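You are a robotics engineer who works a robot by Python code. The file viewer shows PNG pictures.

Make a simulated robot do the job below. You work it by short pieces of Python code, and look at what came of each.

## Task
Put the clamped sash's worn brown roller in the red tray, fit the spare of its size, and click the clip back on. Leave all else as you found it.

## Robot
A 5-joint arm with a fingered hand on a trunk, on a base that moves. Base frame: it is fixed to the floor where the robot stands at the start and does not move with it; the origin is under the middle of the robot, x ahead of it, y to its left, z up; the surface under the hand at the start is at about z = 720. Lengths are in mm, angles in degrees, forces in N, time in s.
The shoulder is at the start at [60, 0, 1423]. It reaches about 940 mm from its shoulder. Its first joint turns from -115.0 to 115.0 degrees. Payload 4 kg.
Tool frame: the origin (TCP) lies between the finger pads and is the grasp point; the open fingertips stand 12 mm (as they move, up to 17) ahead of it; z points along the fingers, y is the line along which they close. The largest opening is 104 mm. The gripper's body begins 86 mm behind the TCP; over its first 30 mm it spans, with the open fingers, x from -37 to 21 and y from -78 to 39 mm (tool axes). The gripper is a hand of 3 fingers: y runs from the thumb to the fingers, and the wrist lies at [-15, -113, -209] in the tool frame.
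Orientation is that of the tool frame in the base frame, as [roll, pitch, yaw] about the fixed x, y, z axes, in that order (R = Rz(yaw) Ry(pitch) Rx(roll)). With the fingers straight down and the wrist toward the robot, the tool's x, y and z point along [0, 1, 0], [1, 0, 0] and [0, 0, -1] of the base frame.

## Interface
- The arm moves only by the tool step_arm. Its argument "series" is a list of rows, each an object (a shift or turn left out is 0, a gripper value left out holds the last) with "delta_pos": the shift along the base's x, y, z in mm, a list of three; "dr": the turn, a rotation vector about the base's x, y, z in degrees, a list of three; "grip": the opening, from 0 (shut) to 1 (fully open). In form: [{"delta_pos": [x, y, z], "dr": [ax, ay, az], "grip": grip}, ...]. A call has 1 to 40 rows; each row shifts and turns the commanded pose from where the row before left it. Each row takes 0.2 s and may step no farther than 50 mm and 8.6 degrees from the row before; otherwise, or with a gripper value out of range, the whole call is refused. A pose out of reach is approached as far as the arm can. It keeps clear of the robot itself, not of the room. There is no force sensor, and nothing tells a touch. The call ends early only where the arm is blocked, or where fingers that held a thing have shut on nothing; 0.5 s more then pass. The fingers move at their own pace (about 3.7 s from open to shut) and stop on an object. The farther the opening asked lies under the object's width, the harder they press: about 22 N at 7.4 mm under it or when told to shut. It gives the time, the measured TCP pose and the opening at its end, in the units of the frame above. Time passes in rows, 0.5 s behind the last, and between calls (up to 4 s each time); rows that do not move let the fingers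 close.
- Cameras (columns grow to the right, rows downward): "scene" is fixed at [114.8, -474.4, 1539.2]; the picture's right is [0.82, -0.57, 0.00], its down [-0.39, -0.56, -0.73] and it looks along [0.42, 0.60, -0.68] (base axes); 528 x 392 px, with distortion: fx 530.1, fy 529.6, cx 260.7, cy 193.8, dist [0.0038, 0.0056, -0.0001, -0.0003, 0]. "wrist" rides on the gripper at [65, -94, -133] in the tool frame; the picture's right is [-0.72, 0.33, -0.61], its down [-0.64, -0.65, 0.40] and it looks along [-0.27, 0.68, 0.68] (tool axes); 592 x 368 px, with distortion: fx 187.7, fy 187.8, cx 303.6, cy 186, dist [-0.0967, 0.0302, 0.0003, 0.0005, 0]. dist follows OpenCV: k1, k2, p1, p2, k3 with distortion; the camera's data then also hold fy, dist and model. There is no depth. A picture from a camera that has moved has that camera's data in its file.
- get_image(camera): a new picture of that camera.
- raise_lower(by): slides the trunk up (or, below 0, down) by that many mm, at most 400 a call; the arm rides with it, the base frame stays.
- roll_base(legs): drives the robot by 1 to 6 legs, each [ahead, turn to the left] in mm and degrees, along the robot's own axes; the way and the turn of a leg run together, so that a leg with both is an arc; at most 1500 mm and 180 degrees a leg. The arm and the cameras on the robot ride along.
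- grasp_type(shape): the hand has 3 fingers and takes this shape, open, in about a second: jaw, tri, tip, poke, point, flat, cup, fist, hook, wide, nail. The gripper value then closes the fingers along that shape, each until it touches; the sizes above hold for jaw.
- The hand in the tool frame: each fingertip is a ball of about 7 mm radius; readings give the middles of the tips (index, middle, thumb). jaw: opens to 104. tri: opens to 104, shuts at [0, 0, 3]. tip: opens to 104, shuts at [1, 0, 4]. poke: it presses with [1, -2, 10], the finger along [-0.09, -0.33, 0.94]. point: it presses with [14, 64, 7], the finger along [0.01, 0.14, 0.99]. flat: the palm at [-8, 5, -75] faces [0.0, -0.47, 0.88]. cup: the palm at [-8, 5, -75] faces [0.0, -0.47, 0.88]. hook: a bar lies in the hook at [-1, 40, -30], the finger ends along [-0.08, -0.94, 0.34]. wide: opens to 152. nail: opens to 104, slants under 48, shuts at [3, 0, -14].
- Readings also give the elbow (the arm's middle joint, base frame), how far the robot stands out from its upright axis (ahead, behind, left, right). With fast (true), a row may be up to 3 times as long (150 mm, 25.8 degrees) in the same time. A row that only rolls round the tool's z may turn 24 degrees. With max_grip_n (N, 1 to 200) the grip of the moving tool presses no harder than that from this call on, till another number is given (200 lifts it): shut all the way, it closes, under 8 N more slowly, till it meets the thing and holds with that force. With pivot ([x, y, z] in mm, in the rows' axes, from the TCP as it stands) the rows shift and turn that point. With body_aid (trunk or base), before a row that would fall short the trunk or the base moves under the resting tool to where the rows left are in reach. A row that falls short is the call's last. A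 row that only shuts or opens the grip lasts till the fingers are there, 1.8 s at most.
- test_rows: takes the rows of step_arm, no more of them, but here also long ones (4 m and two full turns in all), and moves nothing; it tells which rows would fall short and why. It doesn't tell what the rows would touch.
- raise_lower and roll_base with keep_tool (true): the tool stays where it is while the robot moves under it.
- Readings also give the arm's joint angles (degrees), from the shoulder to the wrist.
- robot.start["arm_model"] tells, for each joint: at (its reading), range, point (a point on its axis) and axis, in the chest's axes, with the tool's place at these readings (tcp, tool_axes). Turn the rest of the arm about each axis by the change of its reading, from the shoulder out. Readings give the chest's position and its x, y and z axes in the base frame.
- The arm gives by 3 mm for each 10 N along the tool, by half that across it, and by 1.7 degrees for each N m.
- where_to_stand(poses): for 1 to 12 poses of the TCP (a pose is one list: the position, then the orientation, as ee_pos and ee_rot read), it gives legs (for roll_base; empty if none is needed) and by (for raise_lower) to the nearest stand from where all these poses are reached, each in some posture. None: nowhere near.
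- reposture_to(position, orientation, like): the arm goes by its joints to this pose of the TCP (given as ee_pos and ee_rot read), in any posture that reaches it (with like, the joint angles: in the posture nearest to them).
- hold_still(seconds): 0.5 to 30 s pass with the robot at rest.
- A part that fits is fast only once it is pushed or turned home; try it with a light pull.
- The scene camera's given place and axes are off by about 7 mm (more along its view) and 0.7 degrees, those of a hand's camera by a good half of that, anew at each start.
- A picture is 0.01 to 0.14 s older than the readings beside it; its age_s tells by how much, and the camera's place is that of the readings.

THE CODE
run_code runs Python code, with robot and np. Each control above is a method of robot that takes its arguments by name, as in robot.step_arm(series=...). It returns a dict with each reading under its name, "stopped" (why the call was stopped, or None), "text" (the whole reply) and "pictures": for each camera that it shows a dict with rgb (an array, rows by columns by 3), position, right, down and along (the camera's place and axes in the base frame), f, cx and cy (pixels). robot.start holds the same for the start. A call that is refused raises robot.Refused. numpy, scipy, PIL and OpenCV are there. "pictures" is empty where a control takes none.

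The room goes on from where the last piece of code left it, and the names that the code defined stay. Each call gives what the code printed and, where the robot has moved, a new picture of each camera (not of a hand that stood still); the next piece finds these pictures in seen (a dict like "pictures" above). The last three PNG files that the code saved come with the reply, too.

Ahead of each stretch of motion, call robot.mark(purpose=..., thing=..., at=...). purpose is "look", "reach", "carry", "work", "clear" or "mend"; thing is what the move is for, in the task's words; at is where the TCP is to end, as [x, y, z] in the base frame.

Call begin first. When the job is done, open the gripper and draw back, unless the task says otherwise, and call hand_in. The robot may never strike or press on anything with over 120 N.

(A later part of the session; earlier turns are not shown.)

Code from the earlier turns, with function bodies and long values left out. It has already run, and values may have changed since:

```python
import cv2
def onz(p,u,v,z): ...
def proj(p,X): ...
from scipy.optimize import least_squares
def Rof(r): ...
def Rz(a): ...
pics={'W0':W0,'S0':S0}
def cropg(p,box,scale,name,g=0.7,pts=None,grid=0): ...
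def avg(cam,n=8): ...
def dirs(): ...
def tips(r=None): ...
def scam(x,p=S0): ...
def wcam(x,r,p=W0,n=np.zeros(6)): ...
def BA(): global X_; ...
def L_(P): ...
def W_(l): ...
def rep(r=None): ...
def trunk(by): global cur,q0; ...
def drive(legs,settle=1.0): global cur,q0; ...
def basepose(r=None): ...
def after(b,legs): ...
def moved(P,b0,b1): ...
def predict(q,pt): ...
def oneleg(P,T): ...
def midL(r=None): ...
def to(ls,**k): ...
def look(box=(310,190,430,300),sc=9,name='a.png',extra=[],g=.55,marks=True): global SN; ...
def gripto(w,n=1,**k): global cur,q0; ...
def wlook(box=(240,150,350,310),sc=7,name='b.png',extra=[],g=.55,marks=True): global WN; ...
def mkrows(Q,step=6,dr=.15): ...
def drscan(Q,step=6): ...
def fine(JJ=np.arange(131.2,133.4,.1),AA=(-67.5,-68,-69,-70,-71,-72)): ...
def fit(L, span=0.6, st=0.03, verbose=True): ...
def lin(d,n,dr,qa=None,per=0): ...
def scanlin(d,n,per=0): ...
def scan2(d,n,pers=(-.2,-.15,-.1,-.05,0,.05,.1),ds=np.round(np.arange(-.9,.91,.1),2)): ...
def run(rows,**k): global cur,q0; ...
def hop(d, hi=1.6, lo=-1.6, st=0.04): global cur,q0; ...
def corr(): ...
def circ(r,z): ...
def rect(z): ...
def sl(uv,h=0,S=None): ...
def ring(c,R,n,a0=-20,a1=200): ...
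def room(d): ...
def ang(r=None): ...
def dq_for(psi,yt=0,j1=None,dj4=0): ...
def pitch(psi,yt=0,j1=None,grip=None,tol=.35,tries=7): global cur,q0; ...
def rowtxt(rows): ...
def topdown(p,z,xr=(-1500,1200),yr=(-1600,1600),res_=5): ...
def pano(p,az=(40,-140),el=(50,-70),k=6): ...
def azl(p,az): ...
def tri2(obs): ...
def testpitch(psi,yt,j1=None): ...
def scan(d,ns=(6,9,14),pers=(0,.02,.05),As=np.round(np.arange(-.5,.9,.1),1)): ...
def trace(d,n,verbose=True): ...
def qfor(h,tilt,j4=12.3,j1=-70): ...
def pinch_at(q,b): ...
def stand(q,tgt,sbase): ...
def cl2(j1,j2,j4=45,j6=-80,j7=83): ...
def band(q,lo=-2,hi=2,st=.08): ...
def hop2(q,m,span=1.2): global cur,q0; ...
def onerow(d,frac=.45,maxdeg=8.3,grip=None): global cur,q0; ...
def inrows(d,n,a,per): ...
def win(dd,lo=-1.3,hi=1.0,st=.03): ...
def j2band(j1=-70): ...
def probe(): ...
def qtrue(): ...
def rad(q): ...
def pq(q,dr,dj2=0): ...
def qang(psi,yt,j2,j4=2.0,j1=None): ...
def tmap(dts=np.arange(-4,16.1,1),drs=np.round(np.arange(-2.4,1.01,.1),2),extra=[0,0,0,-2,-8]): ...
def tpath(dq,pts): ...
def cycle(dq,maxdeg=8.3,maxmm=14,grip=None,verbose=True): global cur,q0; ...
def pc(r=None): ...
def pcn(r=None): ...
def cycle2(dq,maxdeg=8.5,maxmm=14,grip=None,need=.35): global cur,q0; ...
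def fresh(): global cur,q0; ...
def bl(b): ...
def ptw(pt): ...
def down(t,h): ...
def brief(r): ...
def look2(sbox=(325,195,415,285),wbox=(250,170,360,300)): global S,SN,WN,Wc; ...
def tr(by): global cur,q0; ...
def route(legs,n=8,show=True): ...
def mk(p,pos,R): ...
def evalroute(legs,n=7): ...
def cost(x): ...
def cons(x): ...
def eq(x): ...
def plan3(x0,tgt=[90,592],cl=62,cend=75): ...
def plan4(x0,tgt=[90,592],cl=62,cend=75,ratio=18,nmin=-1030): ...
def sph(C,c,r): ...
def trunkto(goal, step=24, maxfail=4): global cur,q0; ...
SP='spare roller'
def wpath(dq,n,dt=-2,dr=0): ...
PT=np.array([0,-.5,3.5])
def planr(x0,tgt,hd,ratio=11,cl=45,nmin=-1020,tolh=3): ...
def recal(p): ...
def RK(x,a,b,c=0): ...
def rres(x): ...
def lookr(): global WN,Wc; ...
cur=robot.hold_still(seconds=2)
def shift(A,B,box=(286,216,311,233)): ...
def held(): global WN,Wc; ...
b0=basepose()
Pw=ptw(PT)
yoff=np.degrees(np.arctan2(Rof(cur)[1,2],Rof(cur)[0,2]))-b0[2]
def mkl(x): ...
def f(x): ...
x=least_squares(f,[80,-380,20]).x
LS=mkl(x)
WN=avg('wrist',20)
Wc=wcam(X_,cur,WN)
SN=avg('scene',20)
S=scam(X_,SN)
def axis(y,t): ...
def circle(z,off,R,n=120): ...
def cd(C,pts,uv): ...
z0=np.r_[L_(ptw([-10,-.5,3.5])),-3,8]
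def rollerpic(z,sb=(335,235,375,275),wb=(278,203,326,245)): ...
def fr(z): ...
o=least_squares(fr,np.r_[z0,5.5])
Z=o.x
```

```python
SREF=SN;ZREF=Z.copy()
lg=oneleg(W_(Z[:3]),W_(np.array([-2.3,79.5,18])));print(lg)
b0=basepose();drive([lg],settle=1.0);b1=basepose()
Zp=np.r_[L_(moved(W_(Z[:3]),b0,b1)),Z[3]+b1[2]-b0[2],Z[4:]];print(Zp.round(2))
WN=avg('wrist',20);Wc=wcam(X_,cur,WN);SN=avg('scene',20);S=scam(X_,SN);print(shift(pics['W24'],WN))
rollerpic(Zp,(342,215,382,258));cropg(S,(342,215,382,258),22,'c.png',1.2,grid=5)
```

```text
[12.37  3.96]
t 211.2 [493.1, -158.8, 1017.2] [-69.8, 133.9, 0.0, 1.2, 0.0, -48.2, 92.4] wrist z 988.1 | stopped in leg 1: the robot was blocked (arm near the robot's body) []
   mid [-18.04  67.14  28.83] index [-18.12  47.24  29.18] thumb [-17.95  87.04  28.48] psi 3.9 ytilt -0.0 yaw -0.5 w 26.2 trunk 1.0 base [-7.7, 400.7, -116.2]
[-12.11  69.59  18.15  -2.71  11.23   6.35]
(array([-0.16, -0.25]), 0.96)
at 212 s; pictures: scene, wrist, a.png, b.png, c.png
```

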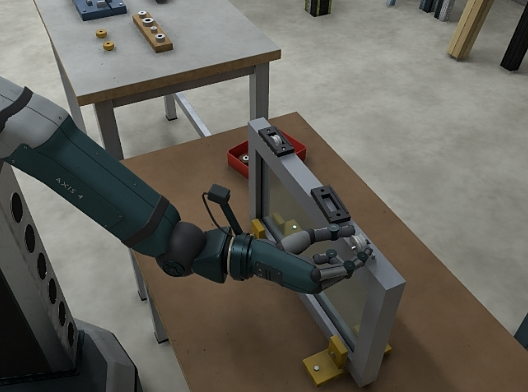

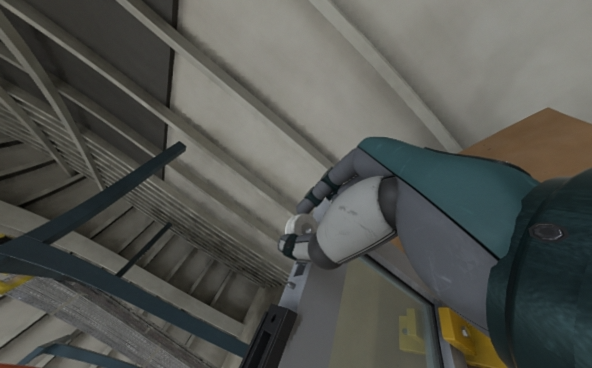

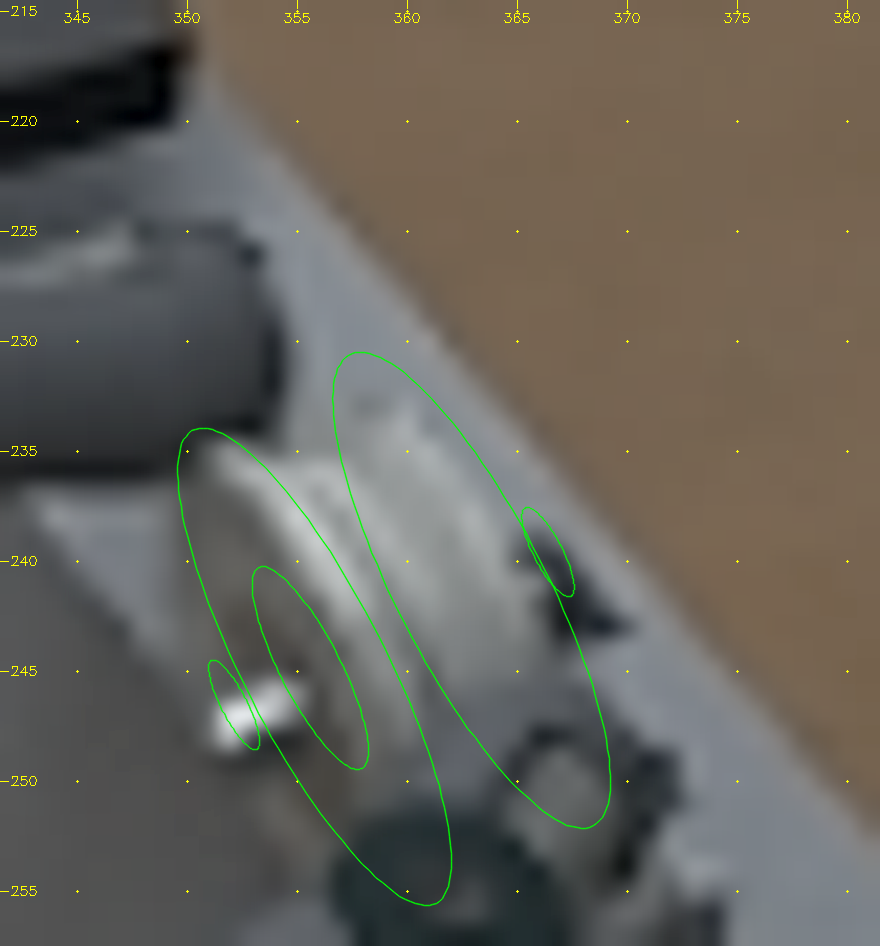

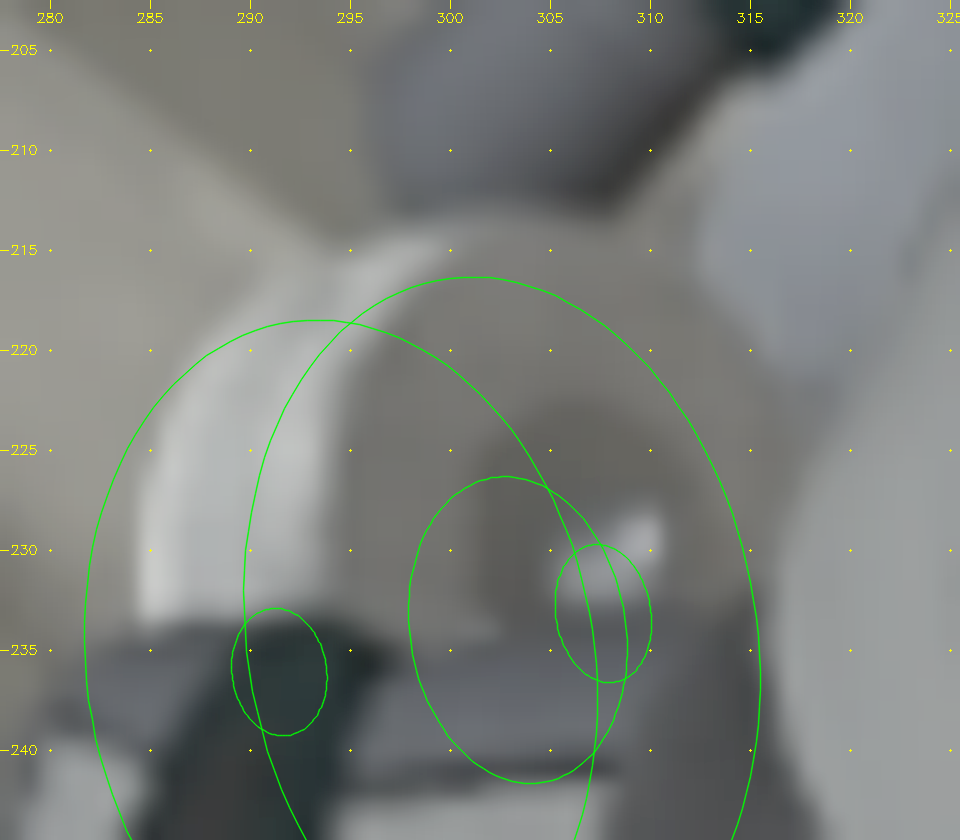

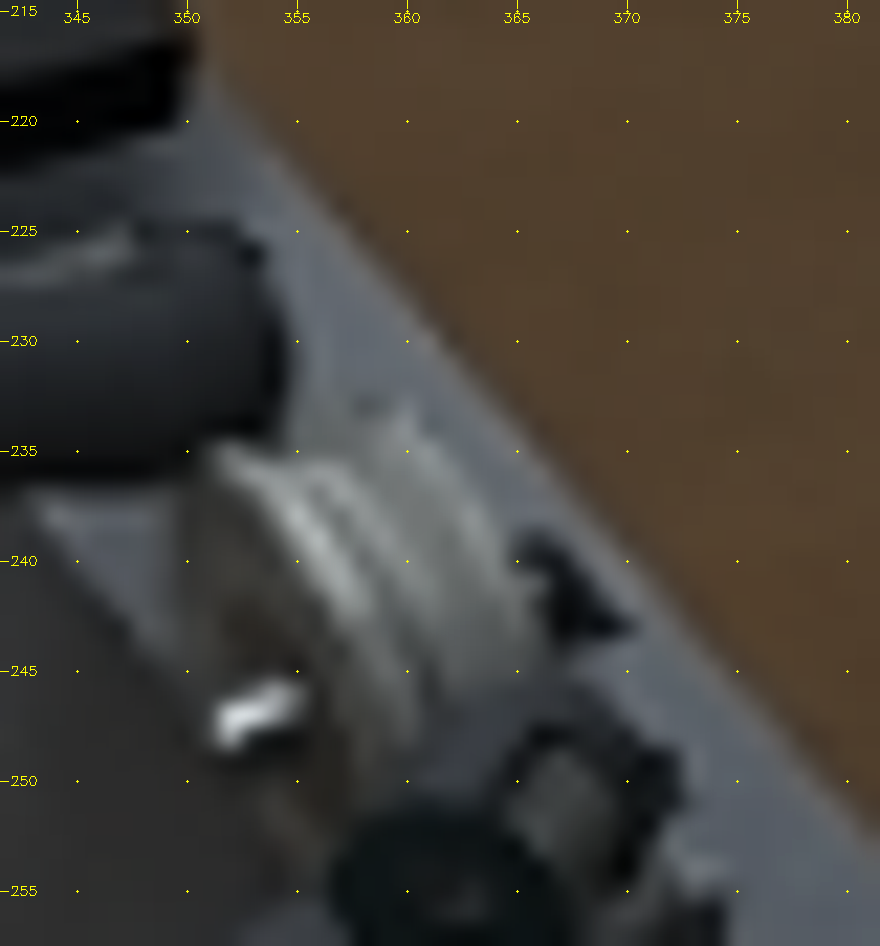

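```python
def ecc(A,B,box,guess):
    g=lambda p:cv2.GaussianBlur((p['rgb'].astype('f4')@np.array([.6,.3,.1],'f4')),(0,0),.5)
    a,b=g(A),g(B);T=a[box[1]:box[3],box[0]:box[2]]
    x0,y0=int(round(box[0]+guess[0]))-6,int(round(box[1]+guess[1]))-6
    m=cv2.matchTemplate(b[y0:y0+T.shape[0]+12,x0:x0+T.shape[1]+12],T,cv2.TM_CCOEFF_NORMED);_,_,_,l=cv2.minMaxLoc(m)
    M=np.array([[1,0,x0+l[0]],[0,1,y0+l[1]]],'f4');c,M=cv2.findTransformECC(T,b,M,cv2.MOTION_TRANSLATION,(3,100,1e-6),None,1);return M[:,2]-box[:2],c
PTREF=np.array([-35.24,52.08,29.08]);YREF=-2.7
def yaw(): R=Rof(cur);return np.degrees(np.arctan2(R[1,2],R[0,2]))-X_[15]
def track(dh=0):
    S=scam(X_,SN);dy=yaw()-YREF;d0=L_(ptw(PT))-PTREF;out=[]
    for uv,box,h in [((328.7,237.7),(322,233,337,250),38),((342.6,277.2),(335,271,350,284),36),((357,268),(351,264,363,274),37)]:
        P=sl(uv,h,S);g=proj(S,W_(P+d0))[0]-uv;s_,c=ecc(SREF,SN,box,g);Q=sl(np.array(uv)+s_,h+dh,S);out.append(Q+Rz(dy)@(ZREF[:3]-P));print('  ',out[-1].round(2),round(c,3))
    print('   by reading',(L_(ptw(PT))+Rz(dy)@(ZREF[:3]-PTREF)).round(2))
    return np.r_[np.mean(out,0),ZREF[3]+dy,ZREF[4:]]
Z=track()
lg=oneleg(W_(Z[:3]),W_(np.array([-2.3,79.5,18])));print(lg)
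drive([lg],settle=1.0)
WN=avg('wrist',20);Wc=wcam(X_,cur,WN);SN=avg('scene',20);S=scam(X_,SN);print(shift(pics['W24'],WN))
Z=track();print(Z.round(2))
rollerpic(Z,(342,215,382,258));cropg(S,(342,215,382,258),22,'c.png',1.2,grid=5)
```

```text
[-16.51  65.4   18.15] 0.853
   [-14.89  66.21  18.15] 0.957
   [-15.02  66.31  18.15] 0.943
   by reading [-14.13  65.79  17.75]
[5.38 1.8 ]
t 213.1 [509.4, -145.0, 1018.7] [-69.8, 133.9, 0.0, 1.2, 0.0, -48.2, 92.4] wrist z 989.4 |  []
   mid [-4.29 81.55 28.93] index [-3.68 61.66 29.29] thumb [ -4.9  101.44  28.57] psi 3.9 ytilt 0.0 yaw 1.5 w 26.2 trunk 1.0 base [-11.0, 394.2, -114.1]
(array([-0.25, -0.27]), 0.955)
   [-1.26 80.82 18.15] 0.922
   [-1.47 80.62 18.15] 0.878
   [-1.48 80.72 18.15] 0.823
   by reading [-0.33 80.33 17.85]
[-1.4  80.72 18.15 -0.69 11.23  6.35]
at 214 s; pictures: scene, wrist, a.png, b.png, c.png
```

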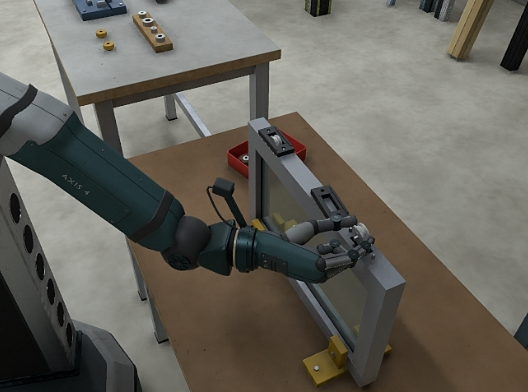

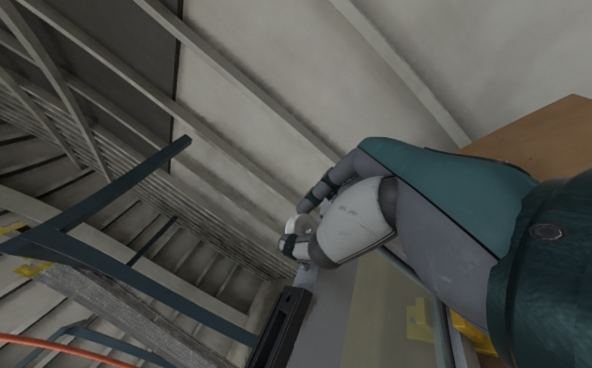

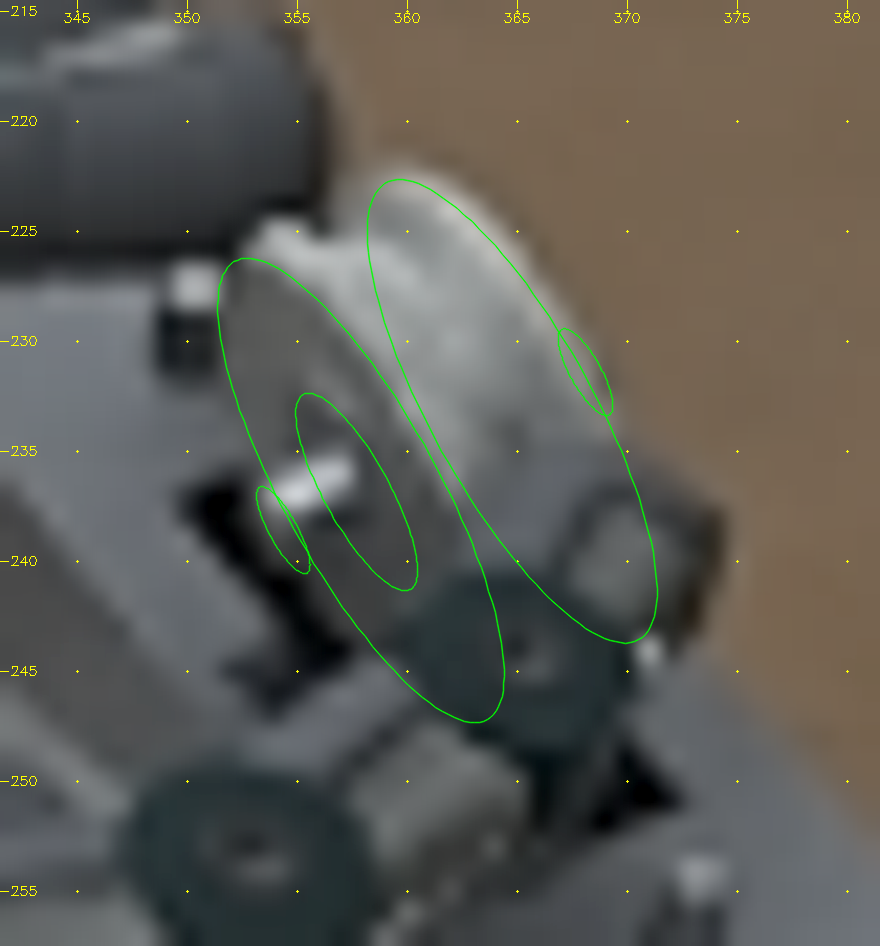

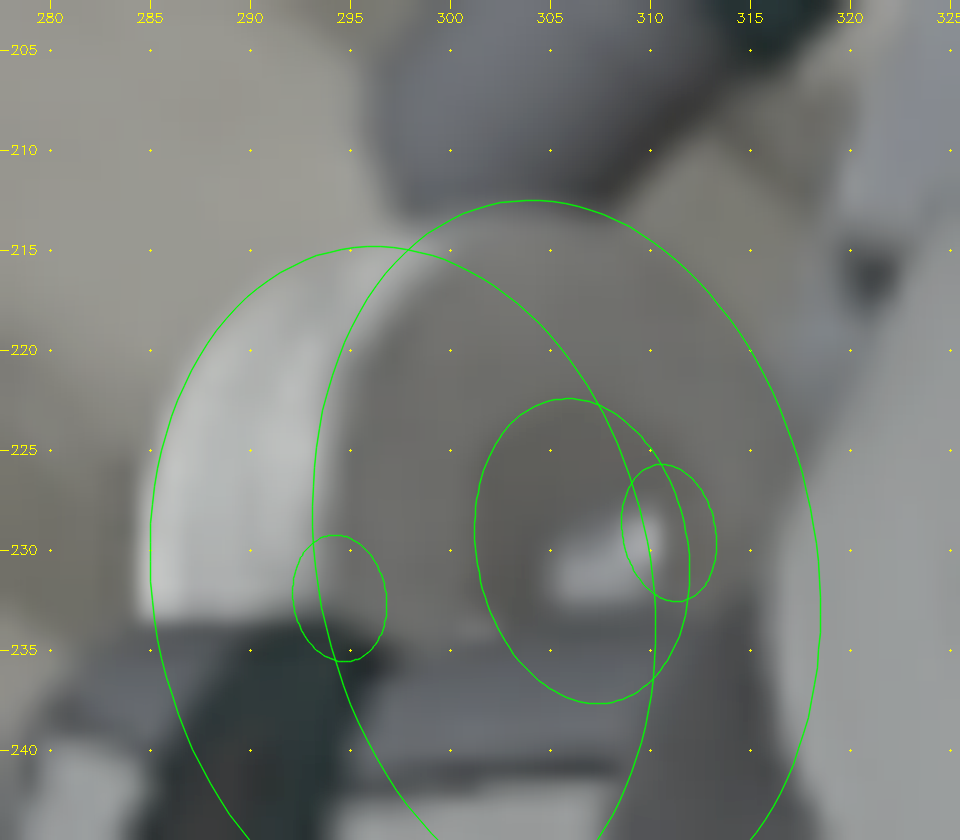

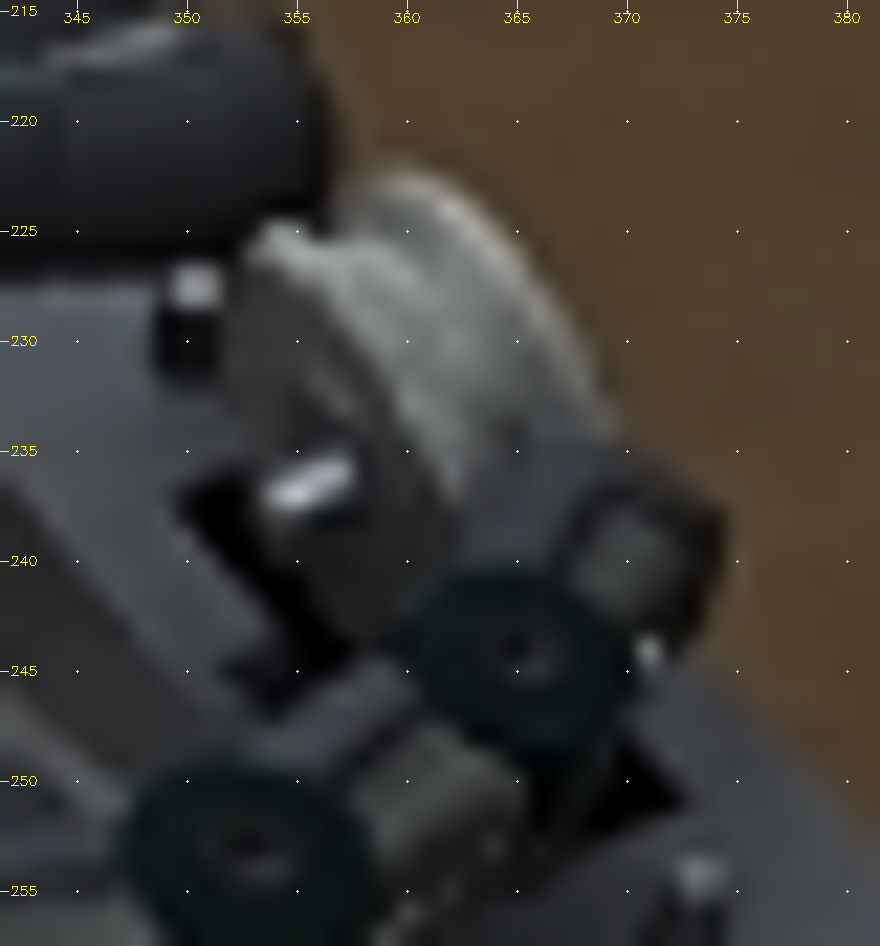

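```python
import inspect
look2(); Z=track(); print(Z); rep(); print(oneleg(W_(Z[:3]),W_(np.array([-2.3,79.5,18]))))
rollerpic(Z,sb=(325,215,400,290),wb=(265,185,345,265))
from PIL import Image
Image.fromarray(SN['rgb']).resize((1056,784)).save('c.png')
```

```text
[-1.25 80.82 18.15] 0.922
   [-1.47 80.61 18.15] 0.878
   [-1.5  80.73 18.15] 0.824
   by reading [-0.33 80.33 17.85]
[-1.41 80.72 18.15 -0.69 11.23  6.35]
   mid [-4.29 81.55 28.93] index [-3.68 61.66 29.29] thumb [ -4.9  101.44  28.57] psi 3.9 ytilt 0.0 yaw 1.5 w 26.2 trunk 1.0 base [-11.0, 394.2, -114.1]
[ 0.06 -0.11]
at 214 s; pictures: a.png, b.png, c.png
```

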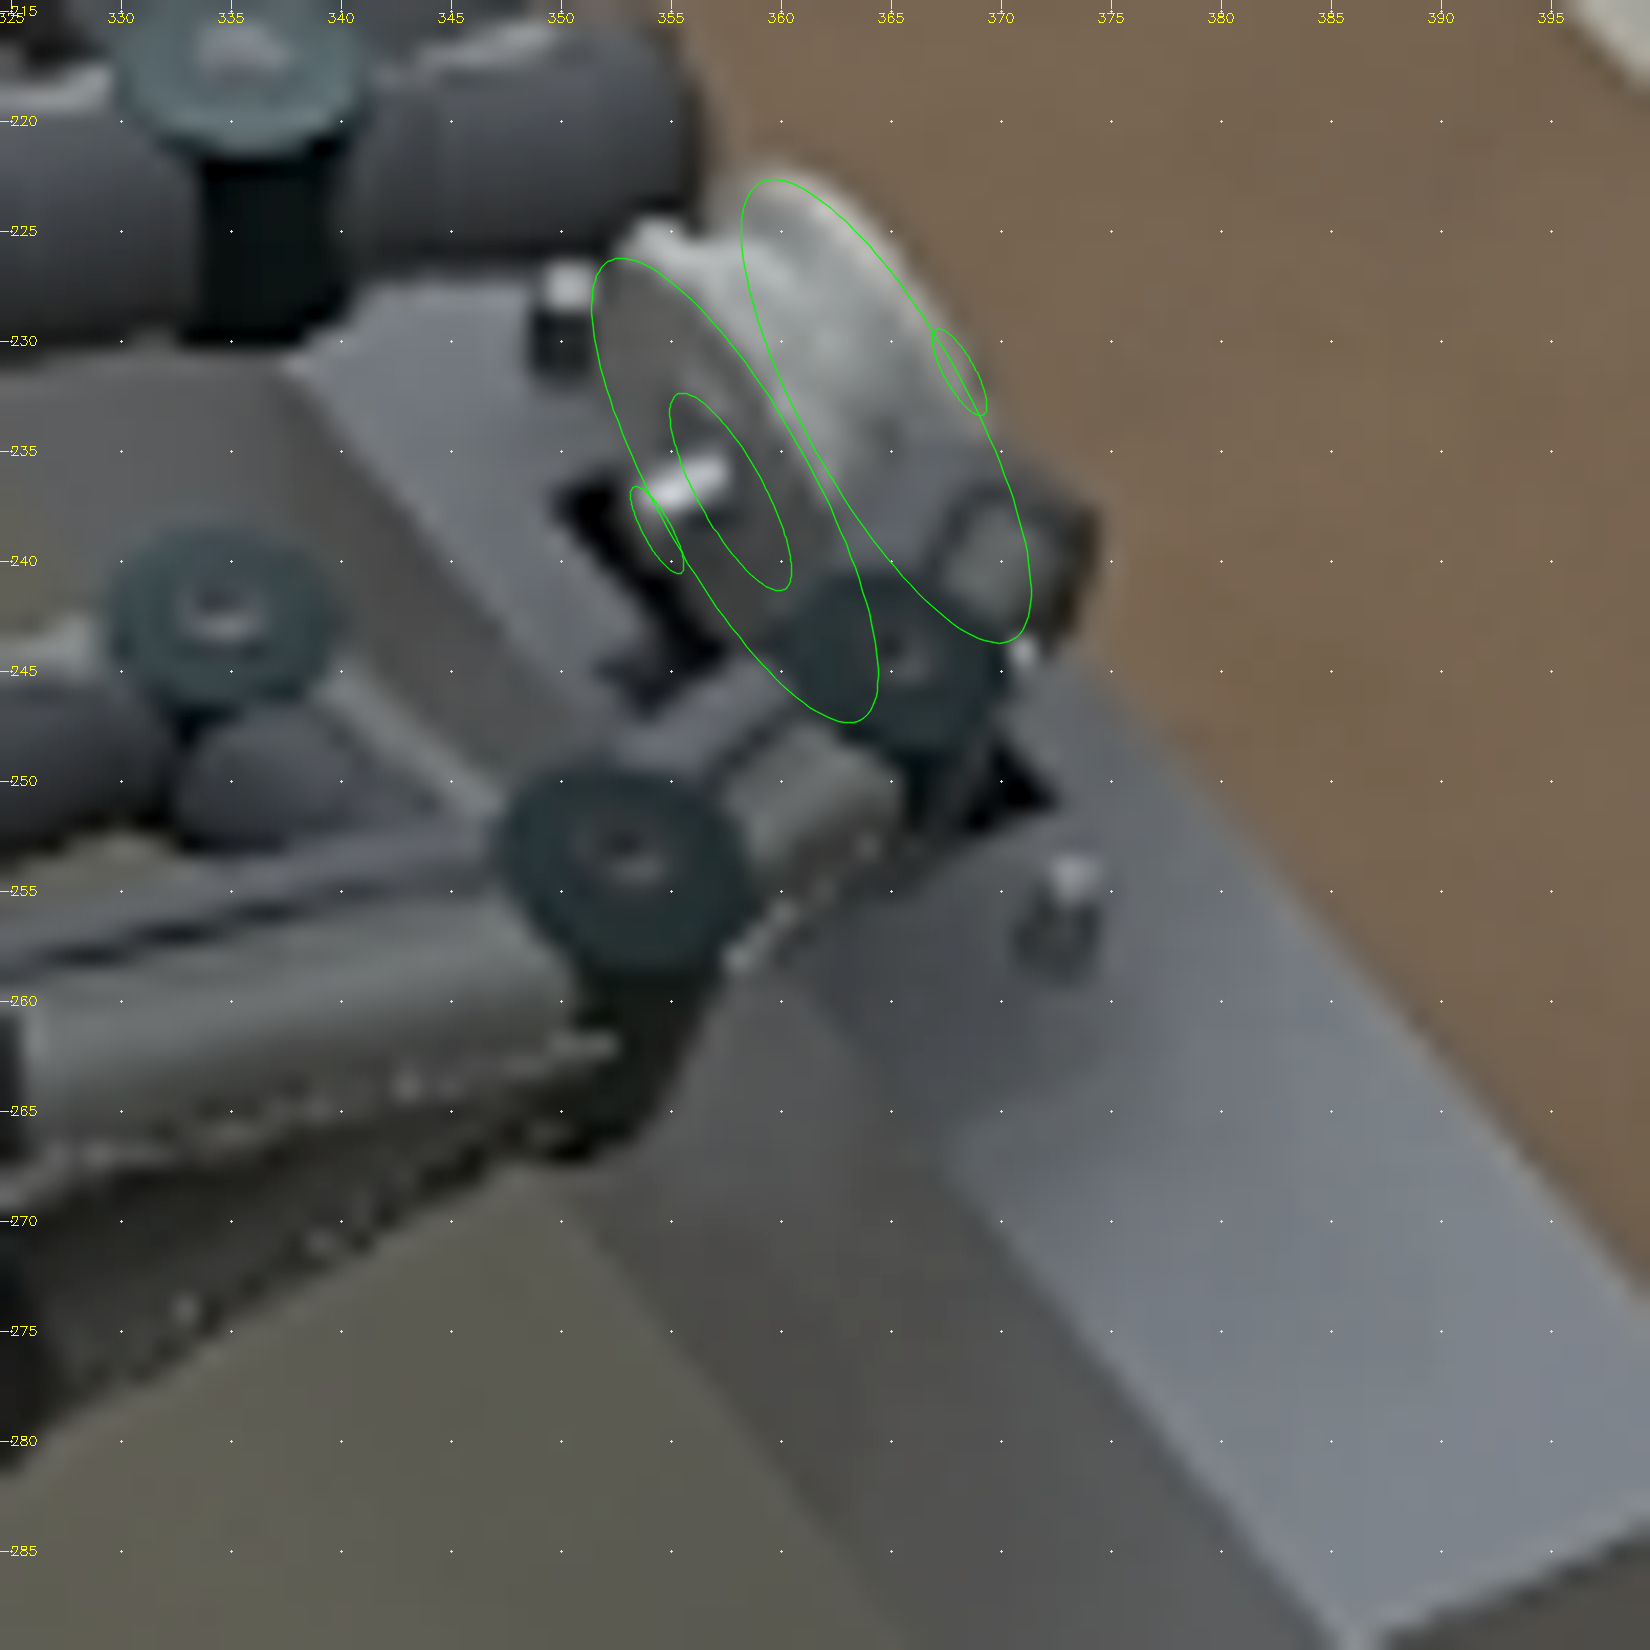

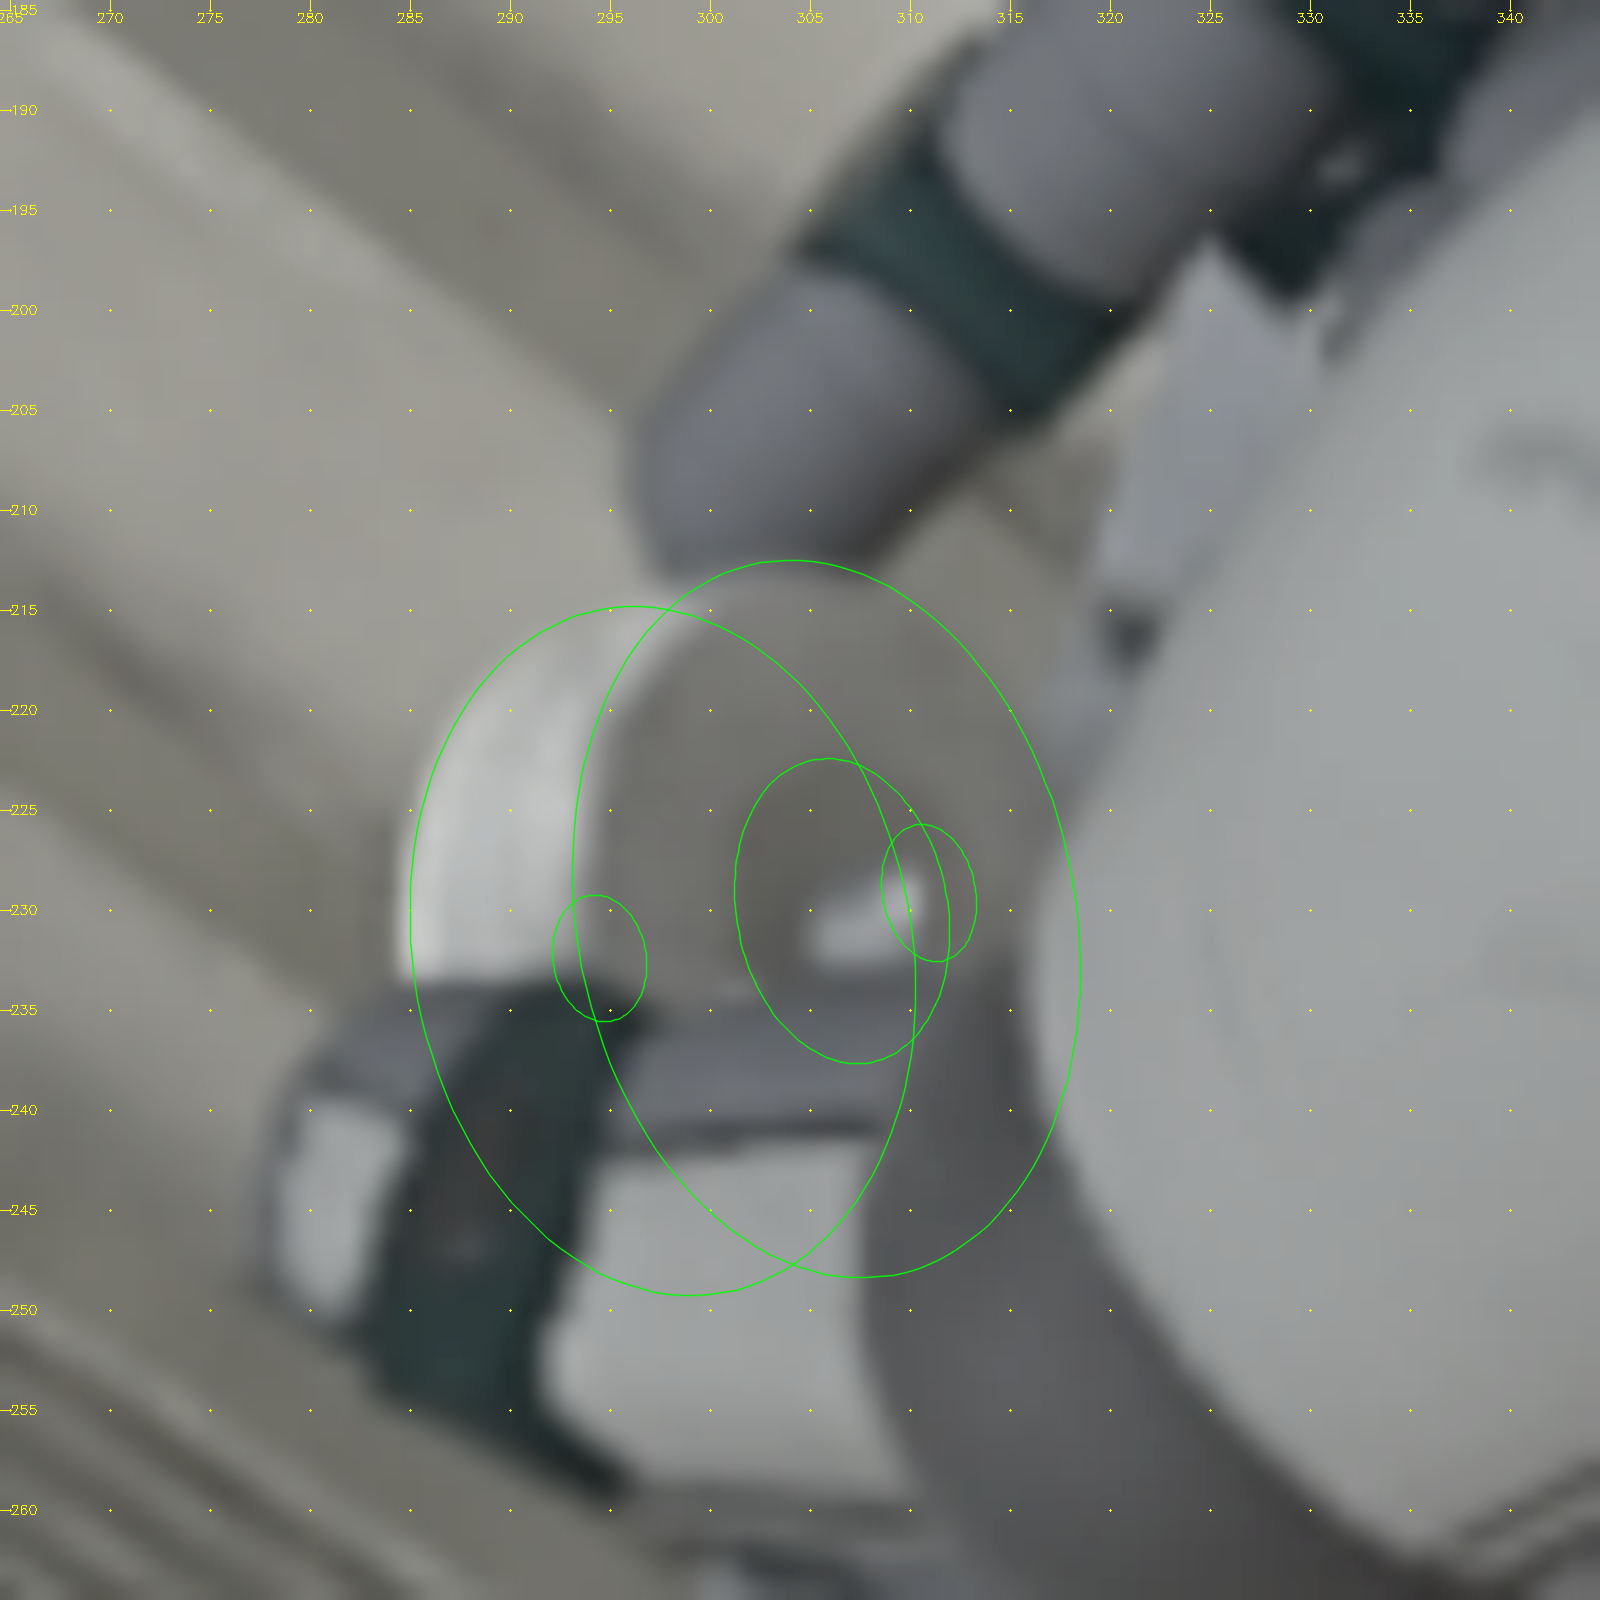

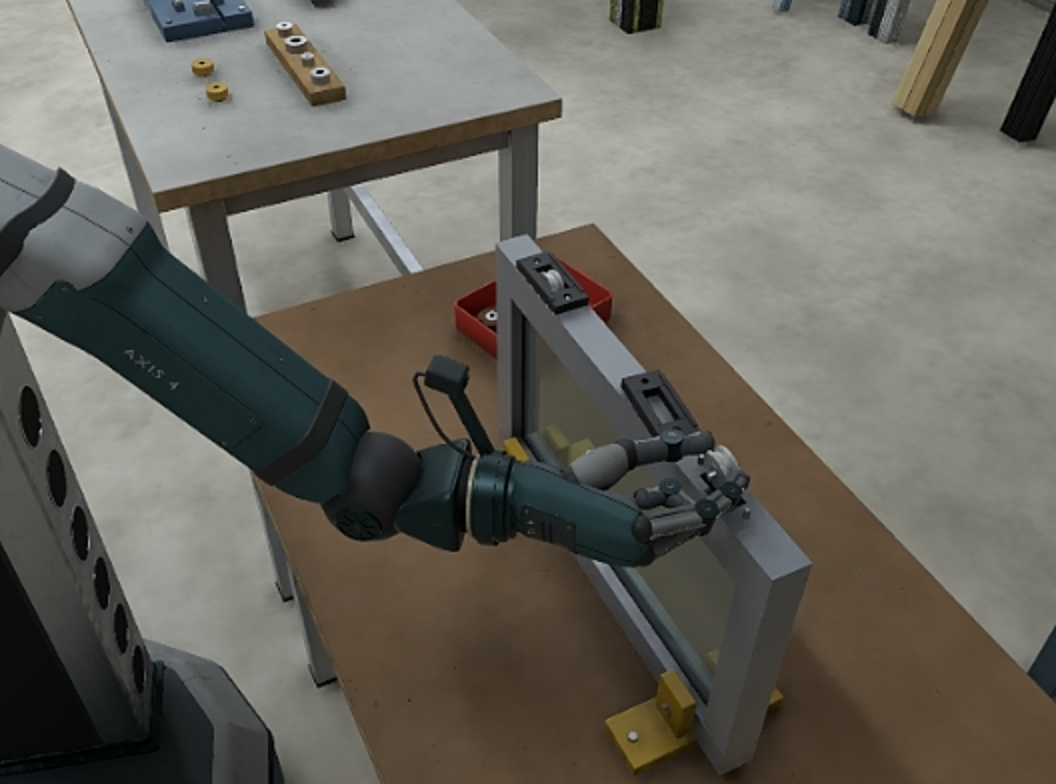

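```python
T=W_(np.array([-2.3,79.5,18]))
robot.mark(purpose='carry',thing=SP,at=[float(v) for v in np.array(cur['ee_pos'])+T-W_(Z[:3])])
drive([oneleg(W_(Z[:3]),T)])
SN=avg('scene',20); Z=track(); print(Z)
```

```text
t 214.5 [509.0, -146.7, 1017.4] [-69.8, 133.9, 0.0, 1.2, 0.0, -48.2, 92.4] wrist z 988.1 |  []
   mid [-4.21 81.66 28.93] index [-3.6  61.77 29.29] thumb [ -4.82 101.55  28.57] psi 3.9 ytilt 0.0 yaw 1.5 w 26.2 trunk 1.0 base [-11.0, 394.2, -114.0]
   [-1.31 80.76 18.15] 0.92
   [-1.43 80.48 18.15] 0.896
   [-1.44 80.57 18.15] 0.833
   by reading [-0.25 80.45 17.85]
[-1.39 80.6  18.15 -0.69 11.23  6.35]
at 216 s; pictures: scene, wrist
```

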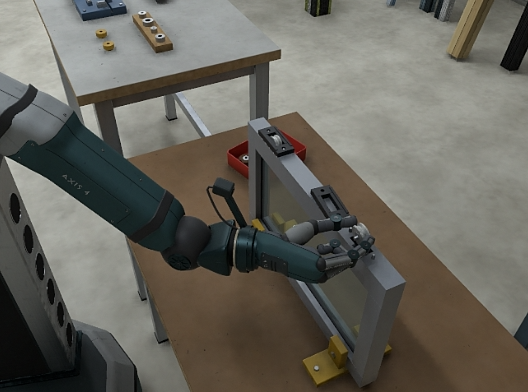

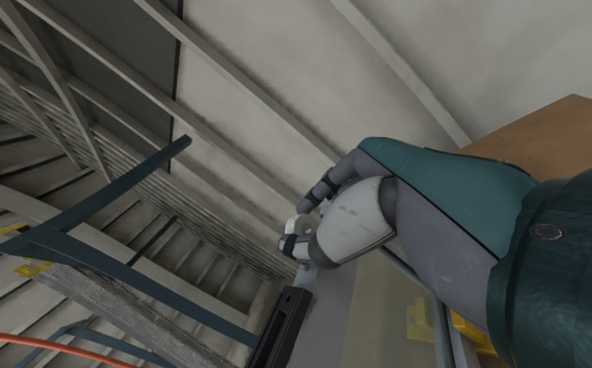

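```python
u,t=dirs();o=L_(np.zeros(3));print(L_(u)-o,L_(t)-o)
rows=wpath(np.zeros(5),2,dt=-1.8,dr=-.3);print(rows)
print(robot.test_rows(series=rows)['text'])
```

```text
[ 0.58 -0.41 -0.7 ] [ 0.57 -0.41  0.71]
[{'delta_pos': [-0.5277284232983561, 0.5157639936711007, -0.5366471970256725], 'dr': [2.3647437524513982e-15, -6.236894294086862e-15, -1.1049252350537351e-14]}, {'delta_pos': [-0.5277284232982993, 0.5157639936710723, -0.5366471970256725], 'dr': [2.3647437524513982e-15, -6.236894294086862e-15, -1.1049252350537351e-14]}]
every row is in reach
fingertips at the last pose, as now bent (base frame): [[508.0, -164.0, 1018.0], [454.0, -135.0, 1005.0], [513.0, -125.0, 1018.0]]
at 216 s; pictures: scene, wrist
```

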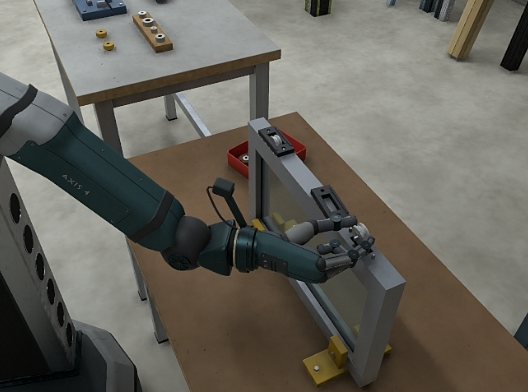

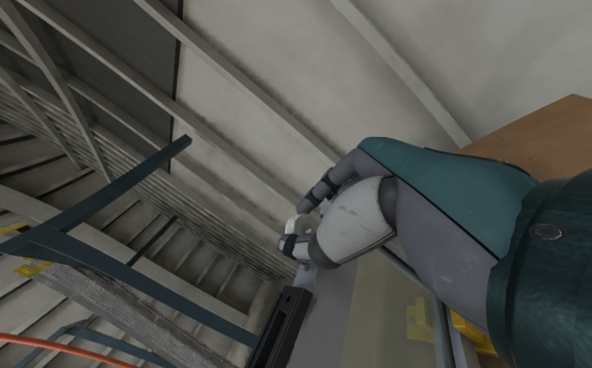

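```python
drive([[0,-0.22]])
SN=avg('scene',20); Z=track(); print(Z)
```

```text
t 216.1 [507.1, -147.7, 1017.3] [-69.8, 133.9, 0.0, 1.2, 0.0, -48.2, 92.4] wrist z 988.3 |  []
   mid [-5.91 80.27 28.83] index [-5.37 60.38 29.19] thumb [ -6.45 100.17  28.46] psi 3.8 ytilt 0.0 yaw 1.3 w 26.2 trunk 1.0 base [-11.0, 394.2, -114.3]
   [-2.92 78.55 18.15] 0.872
   [-2.97 78.5  18.15] 0.915
   [-3.34 78.56 18.15] 0.785
   by reading [-1.96 79.04 17.75]
[-3.08 78.53 18.15 -0.89 11.23  6.35]
at 217 s; pictures: scene, wrist
```

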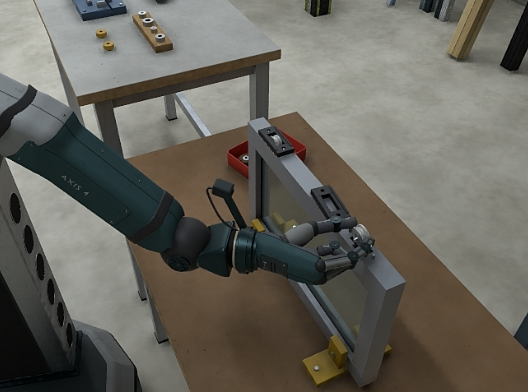

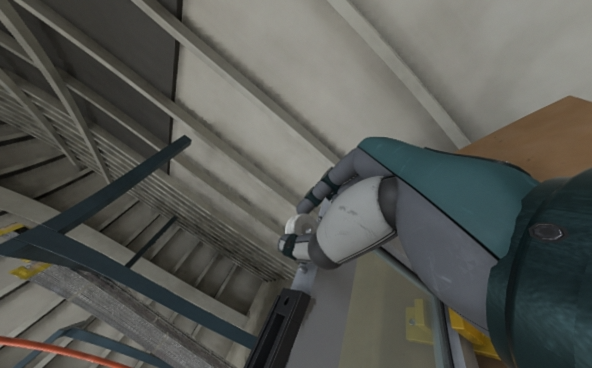

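```python
robot.mark(purpose='carry',thing=SP,at=[float(v) for v in np.array(cur['ee_pos'])+[0,0,-17]])
tr(-7)
held()
SN=avg('scene',20); Z=track(-7); print(Z); S=scam(X_,SN); rollerpic(Z,sb=(335,220,385,270),wb=(275,200,330,255))
```

```text
t 217.7 [507.6, -147.5, 1010.7] [-69.9, 133.9, 0.0, 1.1, 0.0, -48.1, 92.4] wrist z 981.7 |  []
   mid [-5.45 80.55 22.23] index [-4.91 60.65 22.59] thumb [ -5.99 100.44  21.86] psi 3.8 ytilt 0.0 yaw 1.3 w 26.2 trunk 8.0 base [-11.0, 394.2, -114.2]
   closed pinch [-5.06 79.95 16.59] middle [-3.92 68.27 11.14] thumb [-6.2  91.63 22.04] yaw -84.4 tilt -24.9
[[0.5, 19.3, 3.6], [-9.1, -3.1, -55.4], [-0.2, -20.5, 3.4]]
held shift (array([-0.21, -0.31]), 0.952) [[0.5, 19.3, 3.6], [-9.1, -3.1, -55.4], [-0.2, -20.5, 3.4]] 26.2
   [-3.21 78.65 11.15] 0.842
   [-2.47 78.35 11.15] 0.919
   [-2.36 78.27 11.15] 0.823
   by reading [-1.5  79.32 11.15]
[-2.68 78.42 11.15 -0.89 11.23  6.35]
at 218 s; pictures: scene, wrist, c.png, a.png, b.png
```

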